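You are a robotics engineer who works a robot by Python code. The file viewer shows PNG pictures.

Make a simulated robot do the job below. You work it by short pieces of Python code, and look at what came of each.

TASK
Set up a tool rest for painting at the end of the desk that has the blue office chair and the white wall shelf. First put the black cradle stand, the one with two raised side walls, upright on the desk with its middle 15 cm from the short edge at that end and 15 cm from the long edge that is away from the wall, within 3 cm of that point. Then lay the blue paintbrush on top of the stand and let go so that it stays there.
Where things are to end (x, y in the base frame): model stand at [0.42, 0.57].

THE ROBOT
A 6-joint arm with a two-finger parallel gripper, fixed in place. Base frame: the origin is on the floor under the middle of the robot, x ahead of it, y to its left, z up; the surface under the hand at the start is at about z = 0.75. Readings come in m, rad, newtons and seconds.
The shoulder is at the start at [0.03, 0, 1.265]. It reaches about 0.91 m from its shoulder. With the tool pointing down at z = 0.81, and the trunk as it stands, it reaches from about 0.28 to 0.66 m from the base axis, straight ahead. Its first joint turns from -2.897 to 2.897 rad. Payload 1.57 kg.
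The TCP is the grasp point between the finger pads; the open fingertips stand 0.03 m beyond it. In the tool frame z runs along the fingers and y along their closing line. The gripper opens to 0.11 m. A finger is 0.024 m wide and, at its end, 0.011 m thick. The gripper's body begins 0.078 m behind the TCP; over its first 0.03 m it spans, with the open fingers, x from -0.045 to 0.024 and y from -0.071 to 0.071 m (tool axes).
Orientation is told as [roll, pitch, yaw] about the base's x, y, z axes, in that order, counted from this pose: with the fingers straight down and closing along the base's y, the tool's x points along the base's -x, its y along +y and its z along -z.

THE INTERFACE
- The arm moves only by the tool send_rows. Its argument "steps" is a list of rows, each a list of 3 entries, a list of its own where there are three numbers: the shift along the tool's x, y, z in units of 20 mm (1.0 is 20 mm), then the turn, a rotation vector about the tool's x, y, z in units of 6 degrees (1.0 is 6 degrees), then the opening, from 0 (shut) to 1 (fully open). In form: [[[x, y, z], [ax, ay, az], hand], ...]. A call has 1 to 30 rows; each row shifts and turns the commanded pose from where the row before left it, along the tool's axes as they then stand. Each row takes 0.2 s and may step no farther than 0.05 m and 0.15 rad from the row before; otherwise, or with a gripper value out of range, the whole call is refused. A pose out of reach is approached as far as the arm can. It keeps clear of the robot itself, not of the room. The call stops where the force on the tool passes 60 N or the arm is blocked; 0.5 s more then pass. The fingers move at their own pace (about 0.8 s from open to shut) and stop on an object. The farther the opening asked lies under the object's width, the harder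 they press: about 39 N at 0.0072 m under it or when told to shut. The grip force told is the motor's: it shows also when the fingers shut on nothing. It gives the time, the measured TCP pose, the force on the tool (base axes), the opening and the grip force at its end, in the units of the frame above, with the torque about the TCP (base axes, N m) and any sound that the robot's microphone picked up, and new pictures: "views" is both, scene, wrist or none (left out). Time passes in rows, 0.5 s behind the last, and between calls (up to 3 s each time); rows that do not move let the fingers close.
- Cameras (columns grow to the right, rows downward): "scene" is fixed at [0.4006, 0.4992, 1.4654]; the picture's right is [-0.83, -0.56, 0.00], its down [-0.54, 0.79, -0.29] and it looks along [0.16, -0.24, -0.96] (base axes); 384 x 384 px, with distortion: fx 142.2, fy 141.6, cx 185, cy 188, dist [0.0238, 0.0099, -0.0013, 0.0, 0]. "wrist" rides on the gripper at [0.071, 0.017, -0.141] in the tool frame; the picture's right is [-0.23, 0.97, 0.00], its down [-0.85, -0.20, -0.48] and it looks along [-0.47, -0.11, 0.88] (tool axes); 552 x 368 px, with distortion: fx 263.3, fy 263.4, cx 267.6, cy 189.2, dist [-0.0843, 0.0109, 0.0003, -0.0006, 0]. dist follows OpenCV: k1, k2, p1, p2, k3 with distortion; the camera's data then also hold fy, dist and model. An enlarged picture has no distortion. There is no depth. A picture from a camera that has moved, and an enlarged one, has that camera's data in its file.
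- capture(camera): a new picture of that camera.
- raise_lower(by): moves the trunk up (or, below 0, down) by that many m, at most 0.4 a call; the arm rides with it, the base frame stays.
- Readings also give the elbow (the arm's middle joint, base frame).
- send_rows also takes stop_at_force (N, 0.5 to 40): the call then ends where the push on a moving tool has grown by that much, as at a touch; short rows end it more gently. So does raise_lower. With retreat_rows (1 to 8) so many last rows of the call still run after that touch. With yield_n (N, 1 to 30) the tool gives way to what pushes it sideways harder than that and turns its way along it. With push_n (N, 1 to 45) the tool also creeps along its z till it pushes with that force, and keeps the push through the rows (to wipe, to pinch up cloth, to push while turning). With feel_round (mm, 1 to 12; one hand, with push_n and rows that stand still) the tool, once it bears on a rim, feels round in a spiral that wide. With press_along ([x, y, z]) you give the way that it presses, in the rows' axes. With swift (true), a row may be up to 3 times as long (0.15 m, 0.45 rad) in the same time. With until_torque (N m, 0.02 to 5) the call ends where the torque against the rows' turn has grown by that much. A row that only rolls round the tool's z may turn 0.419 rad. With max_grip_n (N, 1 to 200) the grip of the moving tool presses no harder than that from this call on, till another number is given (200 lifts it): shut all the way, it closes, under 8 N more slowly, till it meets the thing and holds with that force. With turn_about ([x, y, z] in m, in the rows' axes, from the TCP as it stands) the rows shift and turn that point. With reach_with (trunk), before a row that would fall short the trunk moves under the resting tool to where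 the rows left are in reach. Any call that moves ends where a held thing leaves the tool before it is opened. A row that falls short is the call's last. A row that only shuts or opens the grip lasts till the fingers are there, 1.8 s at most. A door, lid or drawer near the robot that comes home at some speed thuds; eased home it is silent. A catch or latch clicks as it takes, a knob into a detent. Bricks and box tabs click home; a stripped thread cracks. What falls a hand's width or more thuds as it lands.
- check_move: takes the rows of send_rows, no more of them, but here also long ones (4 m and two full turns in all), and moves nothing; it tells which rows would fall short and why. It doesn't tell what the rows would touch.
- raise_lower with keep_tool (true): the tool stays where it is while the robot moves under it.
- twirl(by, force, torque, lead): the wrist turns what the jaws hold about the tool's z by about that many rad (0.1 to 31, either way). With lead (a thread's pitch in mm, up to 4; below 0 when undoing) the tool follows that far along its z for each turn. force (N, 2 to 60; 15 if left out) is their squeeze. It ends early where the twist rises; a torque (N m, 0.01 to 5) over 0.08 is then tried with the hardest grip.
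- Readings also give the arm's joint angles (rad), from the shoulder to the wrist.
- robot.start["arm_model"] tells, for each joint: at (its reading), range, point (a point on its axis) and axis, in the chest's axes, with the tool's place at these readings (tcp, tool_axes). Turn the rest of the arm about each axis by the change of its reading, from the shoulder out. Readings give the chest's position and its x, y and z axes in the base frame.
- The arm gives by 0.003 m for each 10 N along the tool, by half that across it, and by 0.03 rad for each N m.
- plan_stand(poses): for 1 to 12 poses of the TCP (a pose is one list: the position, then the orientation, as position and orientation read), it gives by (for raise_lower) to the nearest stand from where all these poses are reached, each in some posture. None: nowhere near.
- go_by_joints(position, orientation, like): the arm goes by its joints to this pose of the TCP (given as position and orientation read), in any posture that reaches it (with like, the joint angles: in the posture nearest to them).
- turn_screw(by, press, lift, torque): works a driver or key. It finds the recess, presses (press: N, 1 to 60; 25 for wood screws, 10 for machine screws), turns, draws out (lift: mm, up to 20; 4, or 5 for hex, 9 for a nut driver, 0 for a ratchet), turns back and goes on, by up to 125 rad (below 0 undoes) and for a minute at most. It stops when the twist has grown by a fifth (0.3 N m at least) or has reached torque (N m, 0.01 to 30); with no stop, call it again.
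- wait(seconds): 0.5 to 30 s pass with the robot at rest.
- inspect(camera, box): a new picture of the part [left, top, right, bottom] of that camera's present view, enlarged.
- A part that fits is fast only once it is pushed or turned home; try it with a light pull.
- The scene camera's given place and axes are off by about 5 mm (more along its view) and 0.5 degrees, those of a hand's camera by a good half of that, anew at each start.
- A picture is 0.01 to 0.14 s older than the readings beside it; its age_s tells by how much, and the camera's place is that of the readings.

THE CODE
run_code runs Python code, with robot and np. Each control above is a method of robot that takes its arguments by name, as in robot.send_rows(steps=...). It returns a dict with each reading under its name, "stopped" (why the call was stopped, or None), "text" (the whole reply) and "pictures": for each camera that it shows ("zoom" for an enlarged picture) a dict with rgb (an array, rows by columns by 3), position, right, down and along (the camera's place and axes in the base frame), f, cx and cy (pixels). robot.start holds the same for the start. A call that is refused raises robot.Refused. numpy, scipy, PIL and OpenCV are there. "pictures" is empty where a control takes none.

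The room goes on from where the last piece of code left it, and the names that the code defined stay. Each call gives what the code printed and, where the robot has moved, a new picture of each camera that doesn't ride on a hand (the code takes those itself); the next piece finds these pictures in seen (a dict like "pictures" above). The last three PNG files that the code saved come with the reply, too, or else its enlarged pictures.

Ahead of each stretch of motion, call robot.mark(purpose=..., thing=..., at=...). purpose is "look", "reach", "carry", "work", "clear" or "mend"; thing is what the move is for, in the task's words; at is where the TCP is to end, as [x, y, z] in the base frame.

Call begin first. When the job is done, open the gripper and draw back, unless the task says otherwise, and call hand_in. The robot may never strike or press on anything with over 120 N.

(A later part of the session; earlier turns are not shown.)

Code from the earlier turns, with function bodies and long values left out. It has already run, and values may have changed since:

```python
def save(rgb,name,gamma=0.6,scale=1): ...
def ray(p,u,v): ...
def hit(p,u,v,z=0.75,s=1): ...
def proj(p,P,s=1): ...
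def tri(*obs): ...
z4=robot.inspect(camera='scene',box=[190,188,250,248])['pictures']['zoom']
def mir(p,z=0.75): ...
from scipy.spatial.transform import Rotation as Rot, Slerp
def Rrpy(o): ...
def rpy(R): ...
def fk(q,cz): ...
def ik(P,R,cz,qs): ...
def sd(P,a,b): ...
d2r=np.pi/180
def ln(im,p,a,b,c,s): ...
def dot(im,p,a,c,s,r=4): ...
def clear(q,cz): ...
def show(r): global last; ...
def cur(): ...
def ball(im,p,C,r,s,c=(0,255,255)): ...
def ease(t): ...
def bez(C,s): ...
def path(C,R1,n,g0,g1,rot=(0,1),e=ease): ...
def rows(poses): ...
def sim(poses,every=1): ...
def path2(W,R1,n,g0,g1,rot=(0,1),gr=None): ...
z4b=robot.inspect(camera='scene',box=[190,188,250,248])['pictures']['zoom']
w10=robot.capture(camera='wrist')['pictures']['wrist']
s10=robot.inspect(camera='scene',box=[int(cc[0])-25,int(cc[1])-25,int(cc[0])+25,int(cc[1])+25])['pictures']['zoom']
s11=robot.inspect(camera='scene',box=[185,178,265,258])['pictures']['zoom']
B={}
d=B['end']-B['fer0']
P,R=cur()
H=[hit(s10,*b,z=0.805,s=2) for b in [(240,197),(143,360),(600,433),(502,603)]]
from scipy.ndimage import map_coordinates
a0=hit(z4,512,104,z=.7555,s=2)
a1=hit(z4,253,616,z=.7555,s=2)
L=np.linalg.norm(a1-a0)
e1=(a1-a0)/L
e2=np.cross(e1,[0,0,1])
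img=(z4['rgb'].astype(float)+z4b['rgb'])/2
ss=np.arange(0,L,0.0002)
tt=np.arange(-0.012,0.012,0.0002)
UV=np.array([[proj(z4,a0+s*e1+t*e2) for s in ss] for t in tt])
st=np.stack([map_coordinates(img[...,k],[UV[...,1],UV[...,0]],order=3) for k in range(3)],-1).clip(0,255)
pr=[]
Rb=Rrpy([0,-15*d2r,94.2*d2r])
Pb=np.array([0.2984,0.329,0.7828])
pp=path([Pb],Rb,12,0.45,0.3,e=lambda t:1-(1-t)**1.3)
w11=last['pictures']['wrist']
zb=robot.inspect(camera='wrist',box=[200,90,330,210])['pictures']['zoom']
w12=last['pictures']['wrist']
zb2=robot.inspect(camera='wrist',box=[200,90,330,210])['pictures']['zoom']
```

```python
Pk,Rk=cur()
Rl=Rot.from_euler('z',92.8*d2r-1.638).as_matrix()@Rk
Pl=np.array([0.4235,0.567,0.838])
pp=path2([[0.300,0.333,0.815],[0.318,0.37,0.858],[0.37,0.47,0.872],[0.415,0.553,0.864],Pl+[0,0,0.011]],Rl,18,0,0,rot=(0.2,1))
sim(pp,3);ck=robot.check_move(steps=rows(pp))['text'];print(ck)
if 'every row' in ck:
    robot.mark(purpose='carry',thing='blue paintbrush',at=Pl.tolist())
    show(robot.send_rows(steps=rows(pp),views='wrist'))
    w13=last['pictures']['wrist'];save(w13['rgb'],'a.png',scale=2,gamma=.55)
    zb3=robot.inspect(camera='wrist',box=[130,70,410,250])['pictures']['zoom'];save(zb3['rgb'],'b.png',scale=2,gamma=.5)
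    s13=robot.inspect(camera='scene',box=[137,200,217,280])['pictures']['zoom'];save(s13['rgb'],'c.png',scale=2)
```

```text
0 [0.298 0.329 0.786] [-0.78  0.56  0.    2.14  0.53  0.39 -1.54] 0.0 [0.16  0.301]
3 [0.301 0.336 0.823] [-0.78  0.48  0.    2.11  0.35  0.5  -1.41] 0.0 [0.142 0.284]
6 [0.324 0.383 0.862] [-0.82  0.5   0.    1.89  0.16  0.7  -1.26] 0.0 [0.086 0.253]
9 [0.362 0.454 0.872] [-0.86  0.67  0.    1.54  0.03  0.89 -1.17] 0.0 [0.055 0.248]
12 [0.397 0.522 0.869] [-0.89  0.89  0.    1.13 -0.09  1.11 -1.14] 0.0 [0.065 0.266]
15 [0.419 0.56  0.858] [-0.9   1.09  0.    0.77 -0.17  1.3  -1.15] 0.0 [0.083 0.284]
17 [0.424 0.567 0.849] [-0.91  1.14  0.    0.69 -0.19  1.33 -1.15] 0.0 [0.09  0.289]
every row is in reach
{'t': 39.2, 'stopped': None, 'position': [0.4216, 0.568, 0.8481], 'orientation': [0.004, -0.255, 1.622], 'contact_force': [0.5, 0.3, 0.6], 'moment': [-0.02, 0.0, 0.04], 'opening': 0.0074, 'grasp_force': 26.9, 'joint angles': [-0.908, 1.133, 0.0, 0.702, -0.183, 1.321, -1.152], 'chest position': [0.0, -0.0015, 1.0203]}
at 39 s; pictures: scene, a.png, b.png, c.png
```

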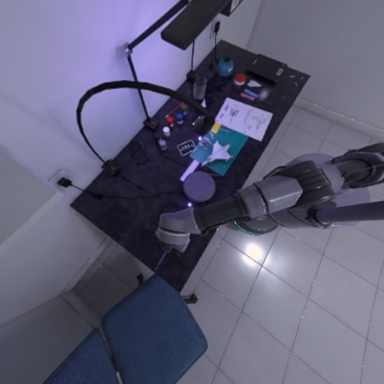

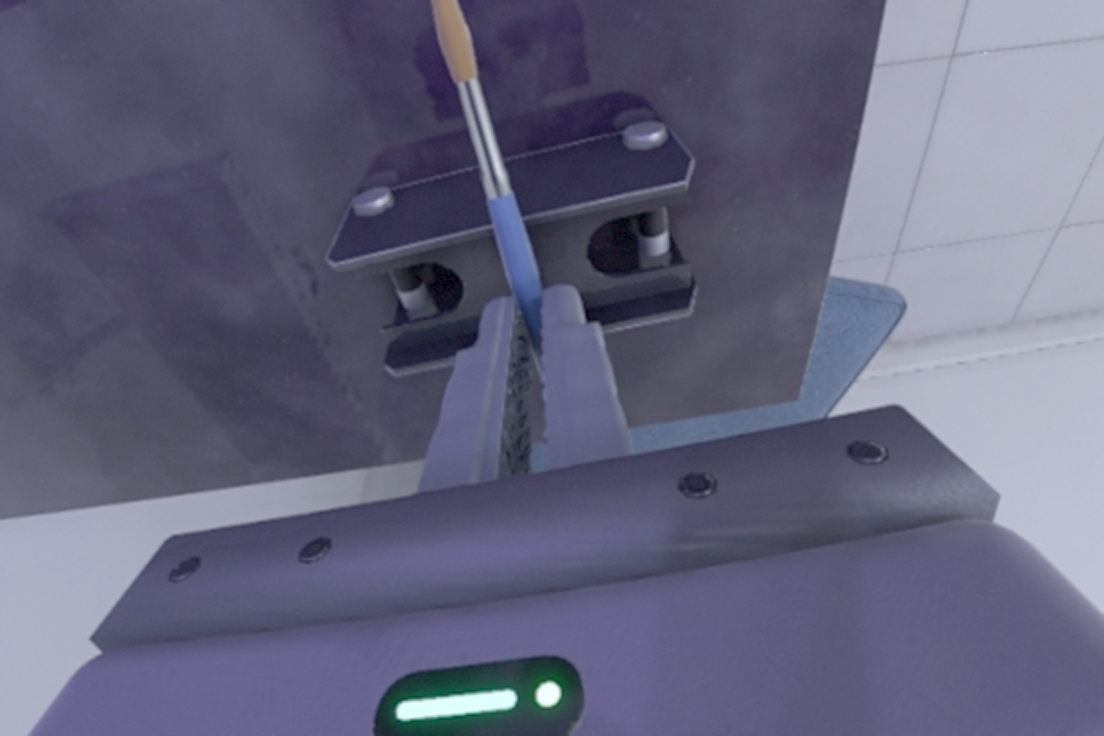

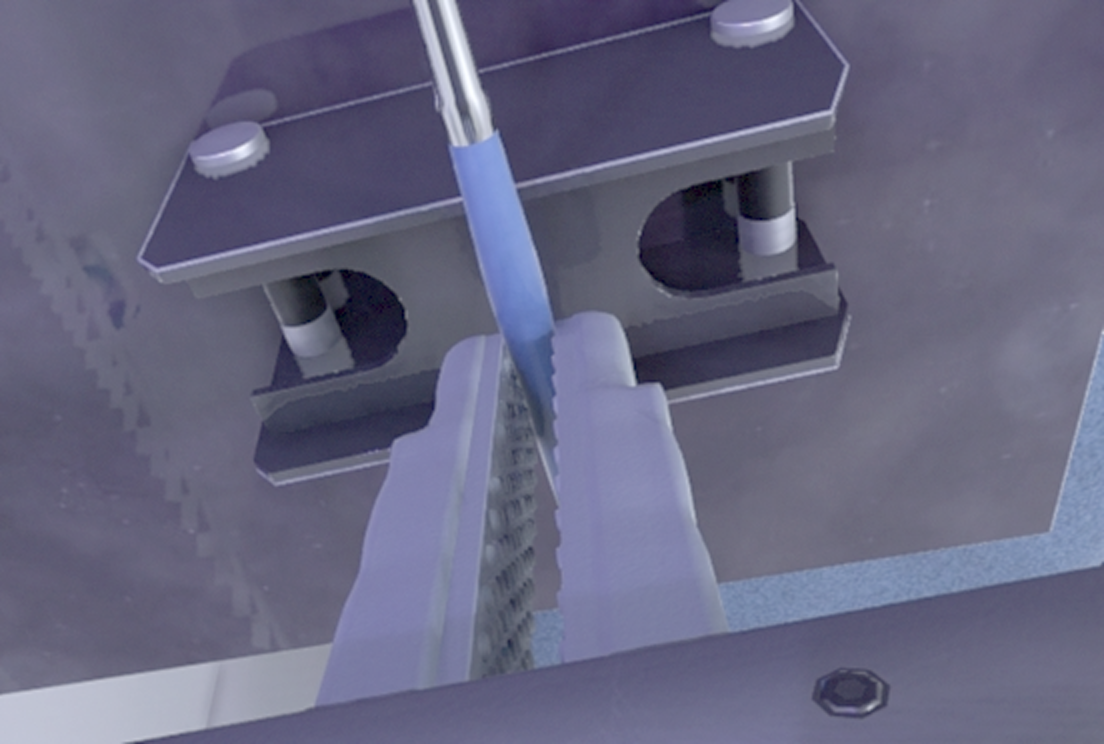

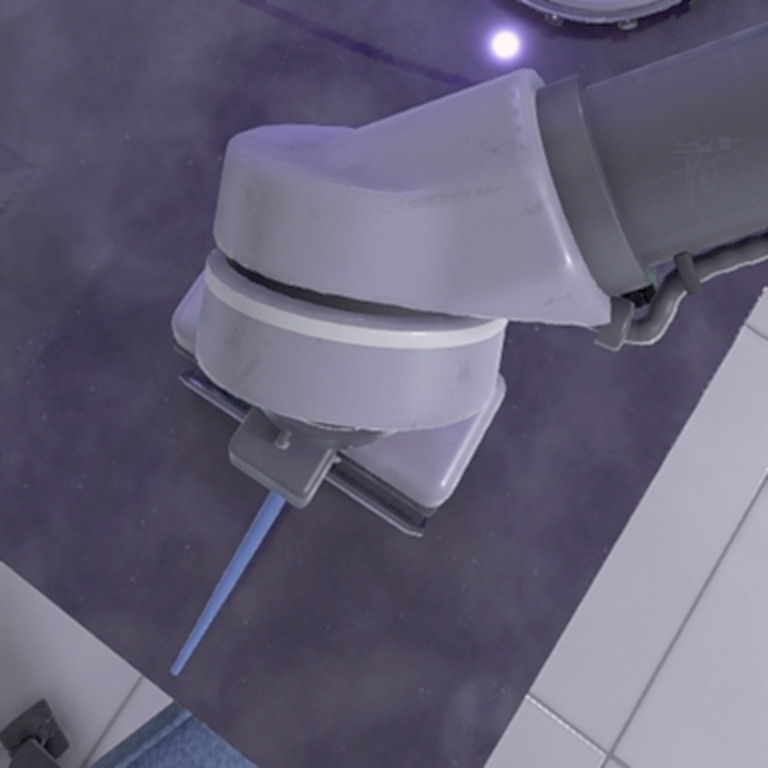

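```python
zc=robot.inspect(camera='wrist',box=[150,35,365,150])['pictures']['zoom'];save(zc['rgb'],'a.png',scale=2,gamma=.5)
for a,b in [((243,199),(161,277)),((600,433),(833,119)),((147,362),(274,481)),((502,603),(837,364))]: print(tri((s10,*a,2),(zb3,*b,2)))
b0=hit(zb3,275,121,s=2);b1=hit(zb3,705,17,s=2);print(b0,b1)
n=np.cross(b1-b0,[0,0,1])
for u_,v_ in [(159,271),(450,201),(520,185),(832,112)]:
    o,d=ray(zb3,(u_+.5)/2-.5,(v_+.5)/2-.5);print(o+d*((b0-o)@n/(d@n)))
print('desk corner',hit(zb3,1052,530,s=2),hit(w13,884,0,s=2),hit(w13,0,519,s=2))
```

```text
(array([0.4884, 0.5468, 0.7994]), [0.0008, 0.0008])
(array([0.3661, 0.5393, 0.805 ]), [0.0014, 0.0014])
(array([0.484 , 0.5973, 0.803 ]), [0.0004, 0.0004])
(array([0.3638, 0.5909, 0.8049]), [0.0014, 0.0014])
[0.4706 0.5413 0.75  ] [0.3764 0.5374 0.75  ]
[0.4838 0.5419 0.8076]
[0.4308 0.5397 0.8063]
[0.4184 0.5392 0.8063]
[0.3653 0.537  0.8058]
desk corner [0.2741 0.7163 0.75  ] [0.2753 0.5039 0.75  ] [0.8502 0.7134 0.75  ]
at 39 s; pictures: a.png
```

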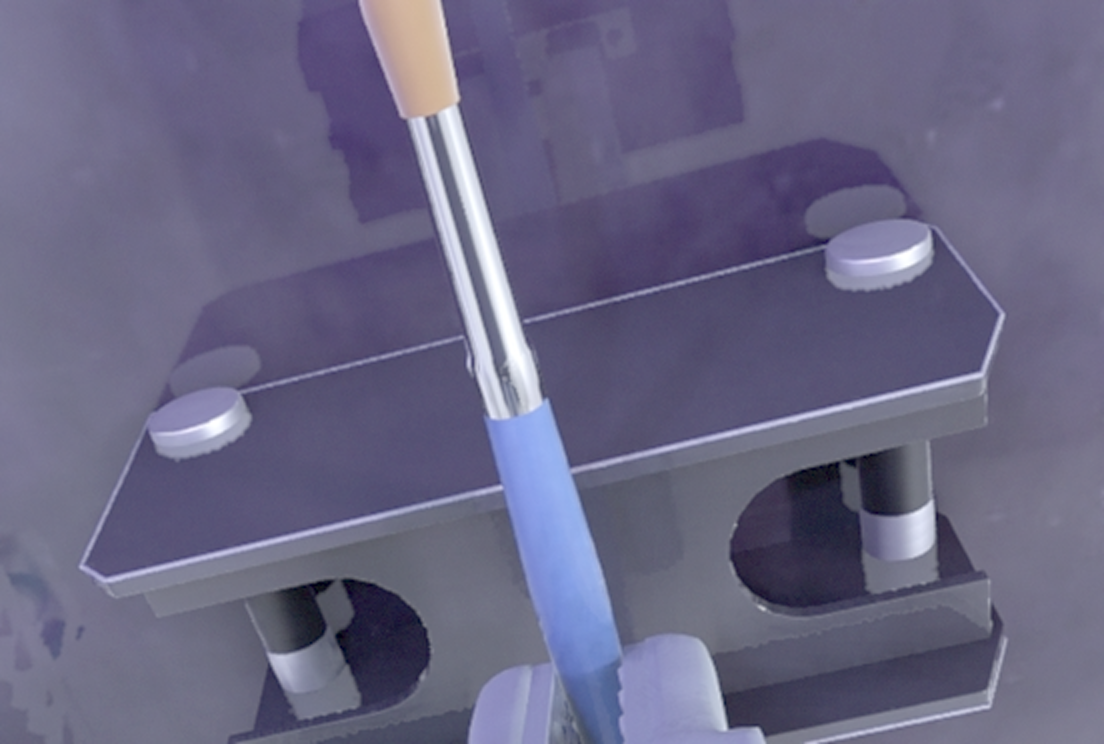

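```python
Pl=np.array([0.4235,0.5665,0.835])
robot.mark(purpose='carry',thing='blue paintbrush',at=[0.4235,0.5665,0.838])
P,R=cur()
pp=[(np.r_[P[:2]+(Pl[:2]-P[:2])*min(1,(i+1)/3),z],Rl,0) for i,z in enumerate([0.8455,0.843,0.8415,0.8403,0.8393,0.8384,0.8375,0.8366,0.8358,0.835])]
show(robot.send_rows(steps=rows(pp),stop_at_force=2.5,views='wrist'))
zd=robot.inspect(camera='wrist',box=[150,20,365,200])['pictures']['zoom'];save(zd['rgb'],'a.png',scale=2,gamma=.5)
w14=last['pictures']['wrist'];save(w14['rgb'],'b.png',scale=2,gamma=.55)
```

```text
{'t': 41.7, 'stopped': "stopped in row 10: the force on the tool changed by as much as was asked; the commanded pose now lies on the row's line, as far along as the tool got", 'position': [0.4248, 0.5658, 0.8373], 'orientation': [0.001, -0.259, 1.623], 'contact_force': [0.6, 0.2, 0.4], 'moment': [0.01, 0.03, 0.0], 'opening': 0.0074, 'grasp_force': 27.7, 'joint angles': [-0.902, 1.145, 0.0, 0.712, -0.169, 1.293, -1.154], 'chest position': [-0.0001, -0.0016, 1.0203]}
at 42 s; pictures: scene, a.png, b.png
```

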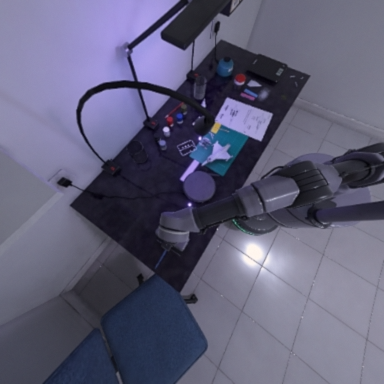

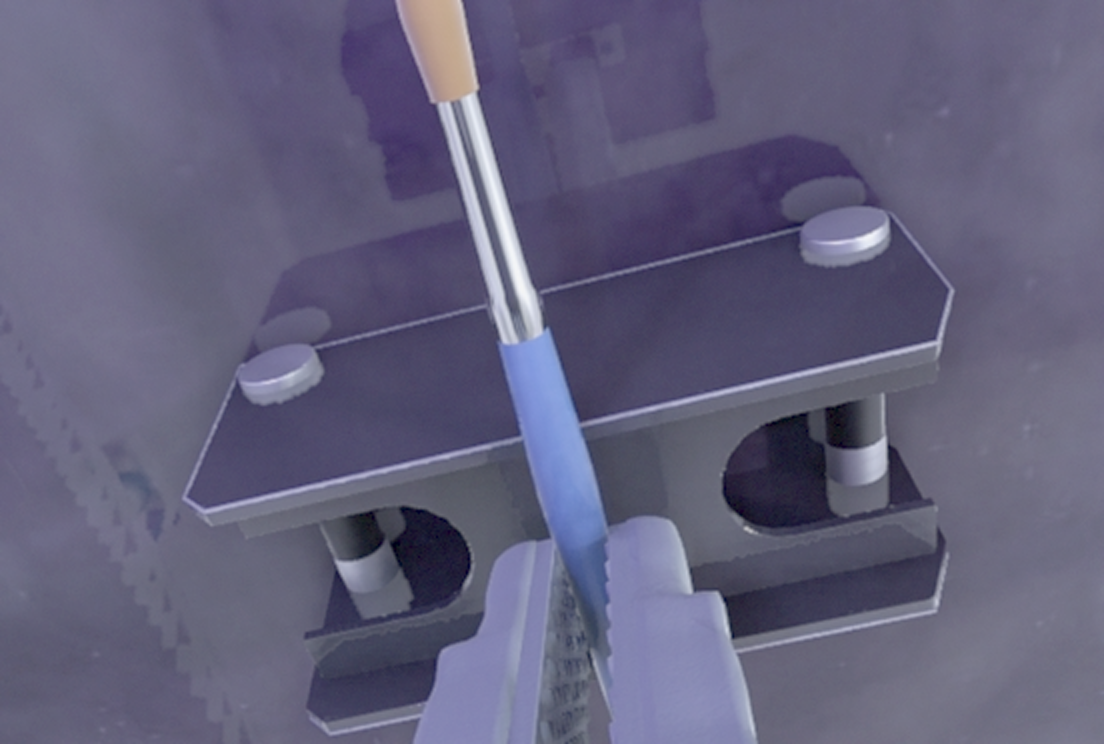

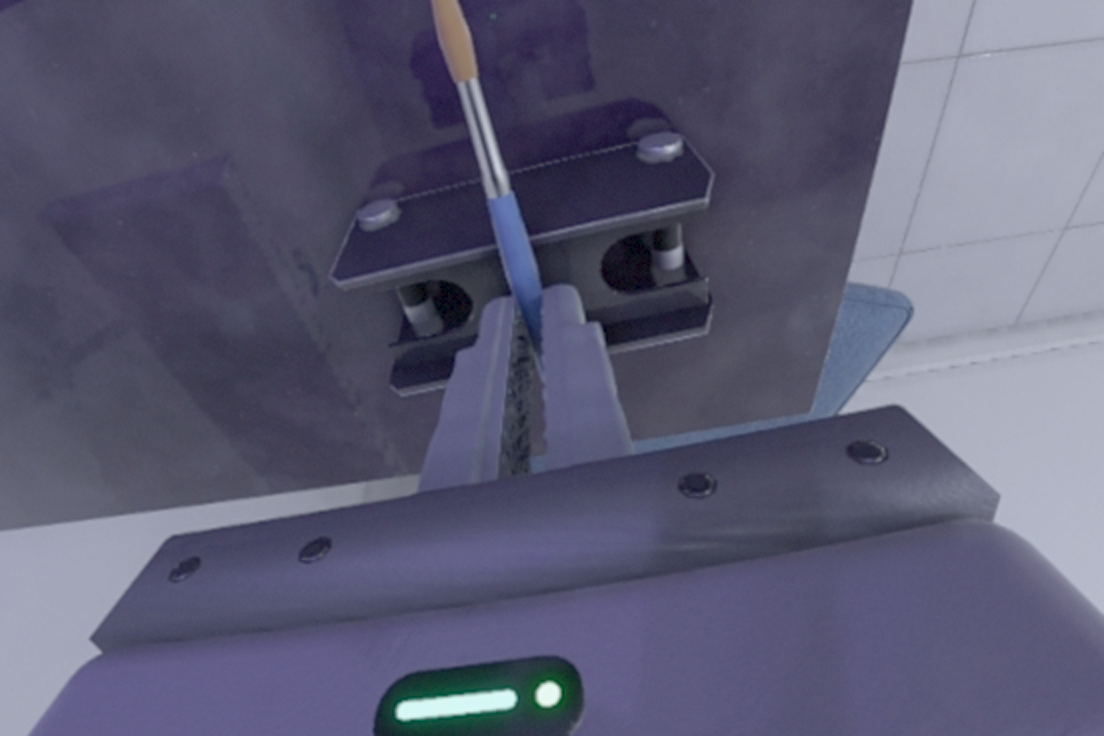

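```python
robot.mark(purpose='clear',thing='blue paintbrush',at=[float(v) for v in last['position']])
show(robot.send_rows(steps=[[[0,0,0],[0,0,0],0.19]]))
ze=robot.inspect(camera='wrist',box=[150,20,365,200])['pictures']['zoom'];save(ze['rgb'],'a.png',scale=2,gamma=.5)
show(robot.wait(seconds=1.5))
zf=robot.inspect(camera='wrist',box=[150,20,365,200])['pictures']['zoom'];save(zf['rgb'],'b.png',scale=2,gamma=.5)
def bc(z):
    a=z['rgb'].astype(float);m=(a[...,2]-a[...,0]>60)&(a[...,2]>1.7*a[...,0]);m[250:]=0;m[:,:200]=0;m[:,350:]=0;v,u=np.nonzero(m)
    m2=(a[...,0]>a[...,2]+10);m2[60:]=0;v2,u2=np.nonzero(m2)
    return np.array([u.mean(),v.mean(),np.median(u2),np.median(v2)])
print(bc(zd),bc(ze),bc(zf))
```

```text
{'t': 42.5, 'stopped': None, 'position': [0.4248, 0.5658, 0.8373], 'orientation': [0.001, -0.259, 1.623], 'contact_force': [-0.3, -0.4, 0.0], 'moment': [0.03, 0.01, 0.04], 'opening': 0.0205, 'grasp_force': 0.1, 'joint angles': [-0.902, 1.145, 0.0, 0.712, -0.169, 1.293, -1.154], 'chest position': [-0.0001, -0.0016, 1.0203]}
{'t': 44.0, 'stopped': None, 'position': [0.4248, 0.5658, 0.8373], 'orientation': [0.001, -0.259, 1.623], 'contact_force': [-0.7, -0.6, -0.2], 'moment': [0.01, 0.03, 0.01], 'opening': 0.0205, 'grasp_force': 0.1, 'joint angles': [-0.902, 1.145, 0.0, 0.712, -0.169, 1.293, -1.154], 'chest position': [-0.0001, -0.0016, 1.0203]}
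[273.7947 209.856  221.      22.    ] [273.3815 209.6607 221.      22.    ] [273.4602 209.6837 221.      22.    ]
at 44 s; pictures: scene, a.png, b.png
```

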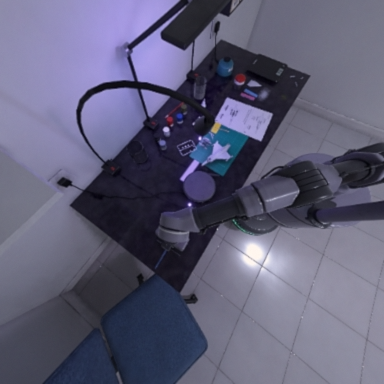

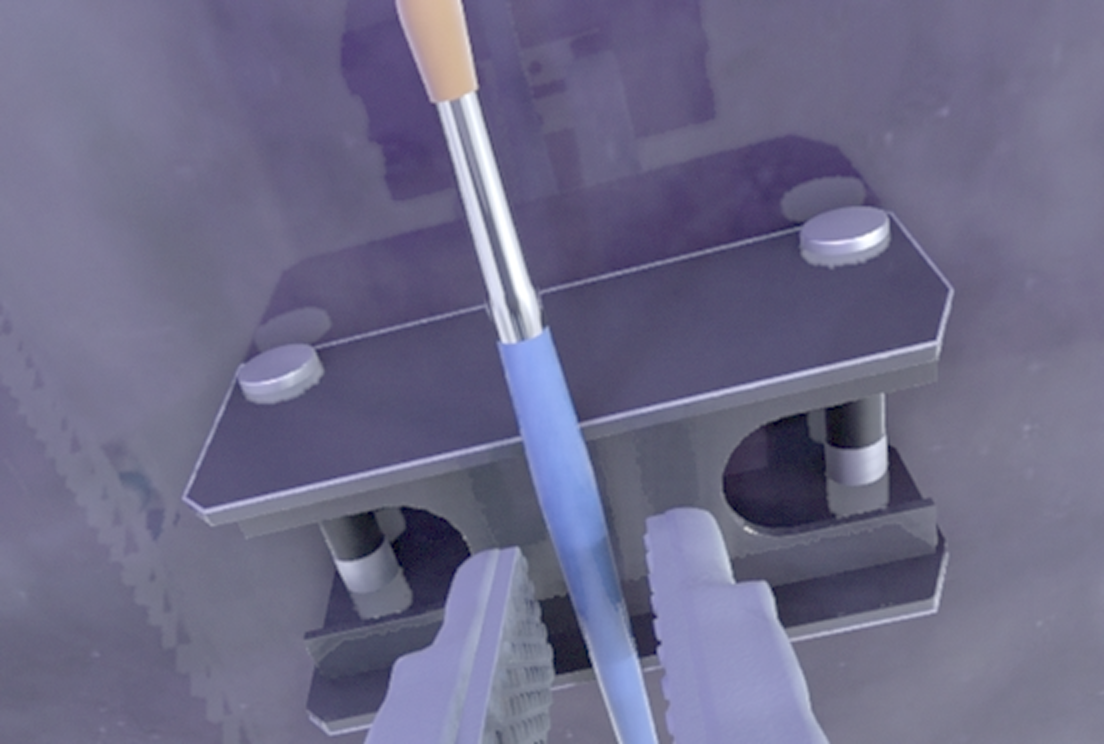

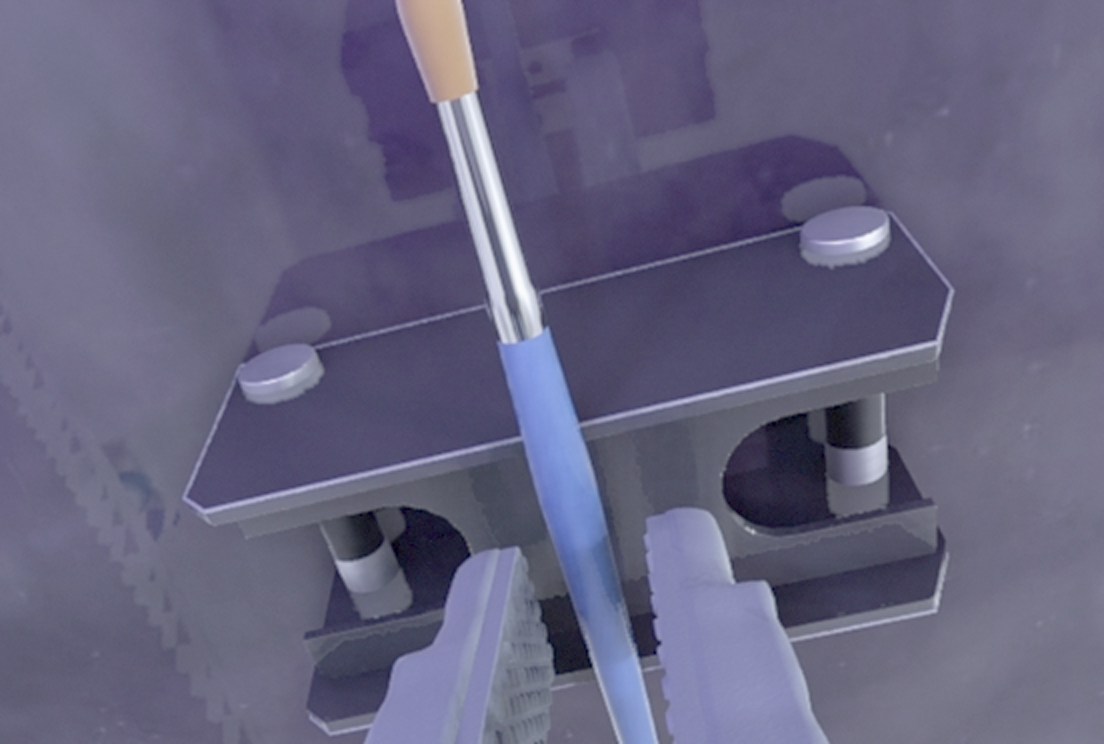

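```python
P,R=cur();E=np.array([0.345,0.52,0.96])
pp=path2([P+[0,-0.006,0.03],P+[-0.012,-0.018,0.075],E],R,11,0.19,1,gr=(0,0.9))
sim(pp,2);ck=robot.check_move(steps=rows(pp))['text'];print(ck)
q=np.array(last['joint angles']);cl=[]
for P_,R_,g in pp: q,e=ik(P_,R_,1.0203,q);cl.append(clear(q,1.0203)[0])
if 'every row' in ck and min(cl)>0.03:
    robot.mark(purpose='clear',thing='blue paintbrush',at=E.tolist())
    show(robot.send_rows(steps=rows(pp),views='wrist'))
    w15=last['pictures']['wrist'];save(w15['rgb'],'a.png',scale=2,gamma=.55)
    s15=robot.inspect(camera='scene',box=[60,40,320,300])['pictures']['zoom'];save(s15['rgb'],'b.png',scale=2)
    s16=robot.inspect(camera='scene',box=[132,202,212,282])['pictures']['zoom'];save(s16['rgb'],'c.png',scale=2)
```

```text
0 [0.425 0.565 0.841] [-0.9   1.14  0.    0.72 -0.17  1.29 -1.15] 0.0 [0.091 0.289]
2 [0.425 0.56  0.867] [-0.9   1.09  0.    0.73 -0.18  1.33 -1.17] 0.0 [0.077 0.278]
4 [0.415 0.55  0.907] [-0.9   0.99  0.    0.81 -0.2   1.36 -1.17] 0.0 [0.064 0.266]
6 [0.392 0.537 0.937] [-0.92  0.86  0.    0.97 -0.18  1.32 -1.14] 0.0 [0.064 0.266]
8 [0.36  0.525 0.955] [-0.95  0.74  0.    1.14 -0.16  1.26 -1.1 ] 0.0 [0.074 0.275]
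10 [0.345 0.52  0.96 ] [-0.96  0.69  0.    1.21 -0.16  1.23 -1.07] 0.0 [0.081 0.281]
every row is in reach
{'t': 46.7, 'stopped': None, 'position': [0.3442, 0.5191, 0.9603], 'orientation': [0.005, -0.263, 1.62], 'contact_force': [-0.7, -0.6, -0.3], 'moment': [0.02, -0.01, 0.01], 'opening': 0.1076, 'grasp_force': 0.0, 'joint angles': [-0.96, 0.686, 0.0, 1.21, -0.15, 1.232, -1.079], 'chest position': [-0.0001, -0.0016, 1.0203]}
at 47 s; pictures: scene, a.png, b.png, c.png
```

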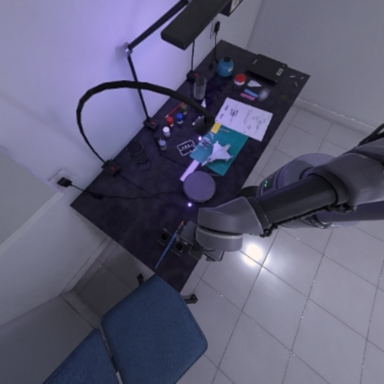

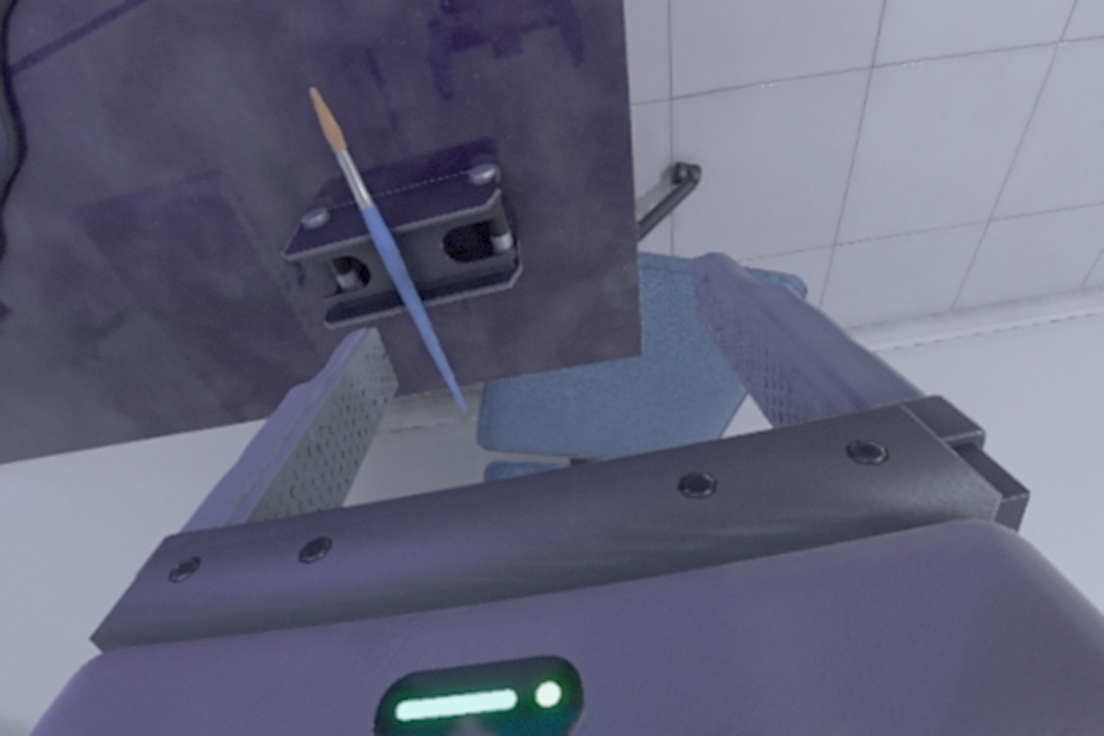

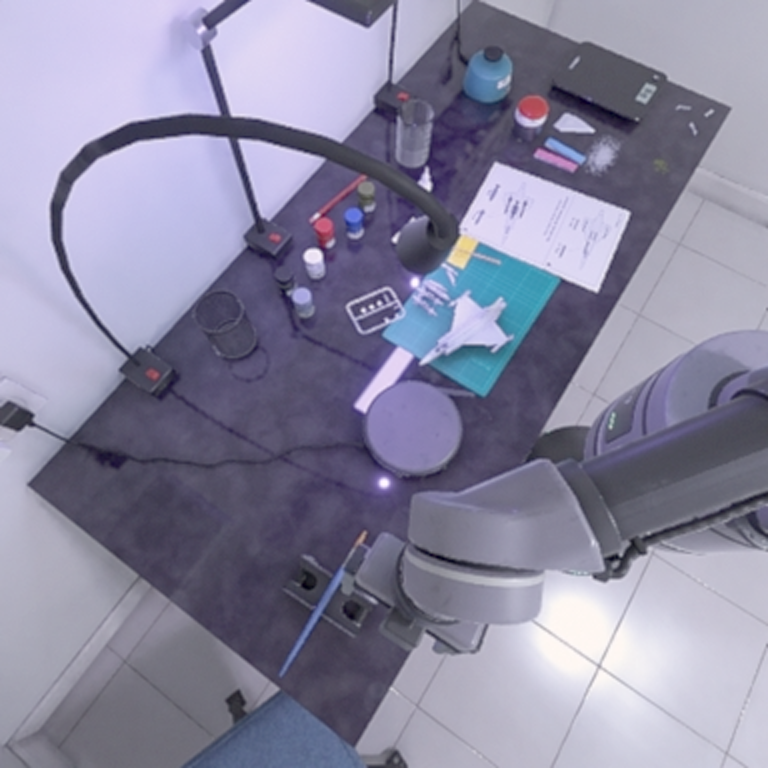

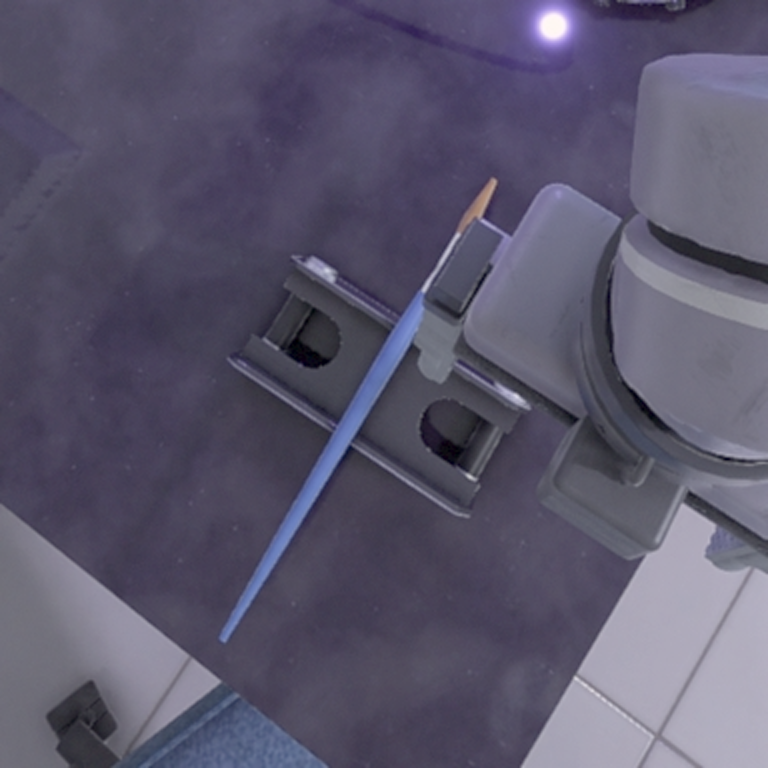

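```python
C=np.mean([hit(s16,*b,z=0.80,s=2) for b in [(292,257),(229,358),(530,407),(470,516)]],0)
print('stand',C,'short edge',hit(s16,190,657,s=2),'long edge',hit(s16,577,677,s=2))
print('brush',tri((s16,494,180,2),(w15,313,89,2)),tri((s16,223,640,2),(w15,465,410,2)))
s17=robot.inspect(camera='scene',box=[132,202,212,282])['pictures']['zoom'];save(s17['rgb'],'c.png',scale=2)
def bc2(z):
    a=z['rgb'].astype(float);m=(a[...,2]-a[...,0]>45)&(a[...,2]>1.7*a[...,0]);m[:140]=0;m[325:]=0;m[:,215:]=0;v,u=np.nonzero(m);return np.polyval(np.polyfit(v,u,1),[160,300])
print(bc2(s16),bc2(s17))
```

```text
stand [0.4257 0.5676 0.8   ] short edge [0.4301 0.719  0.75  ] long edge [0.2769 0.6246 0.75  ]
brush (array([0.4339, 0.4628, 0.8025]), [0.001, 0.001]) (array([0.4204, 0.6887, 0.8056]), [0.0003, 0.0003])
[204.6095 122.6918] [204.6267 122.7131]
at 47 s; pictures: c.png
```

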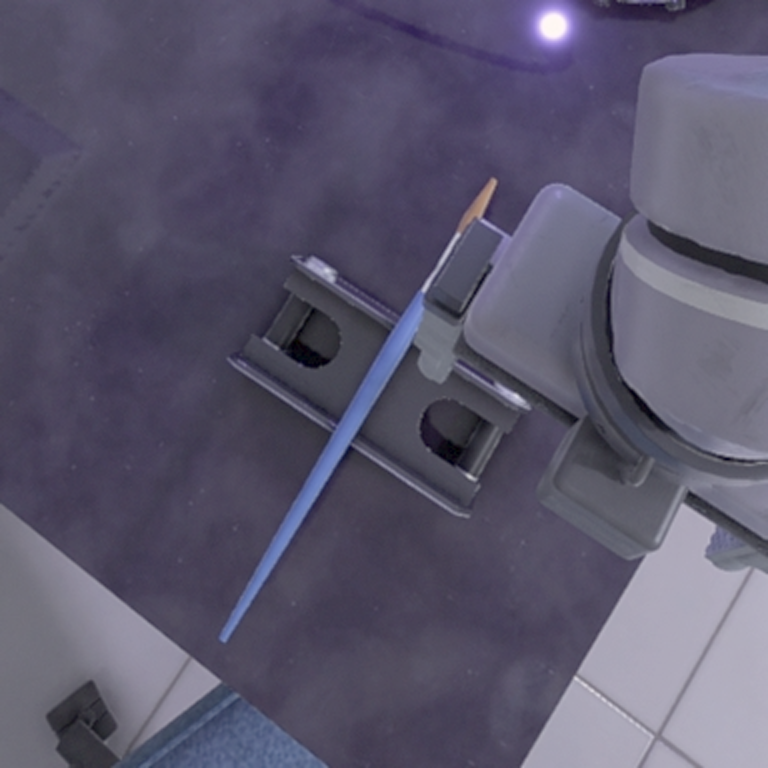

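Request:
hand_in()

```text
Handed in.
```

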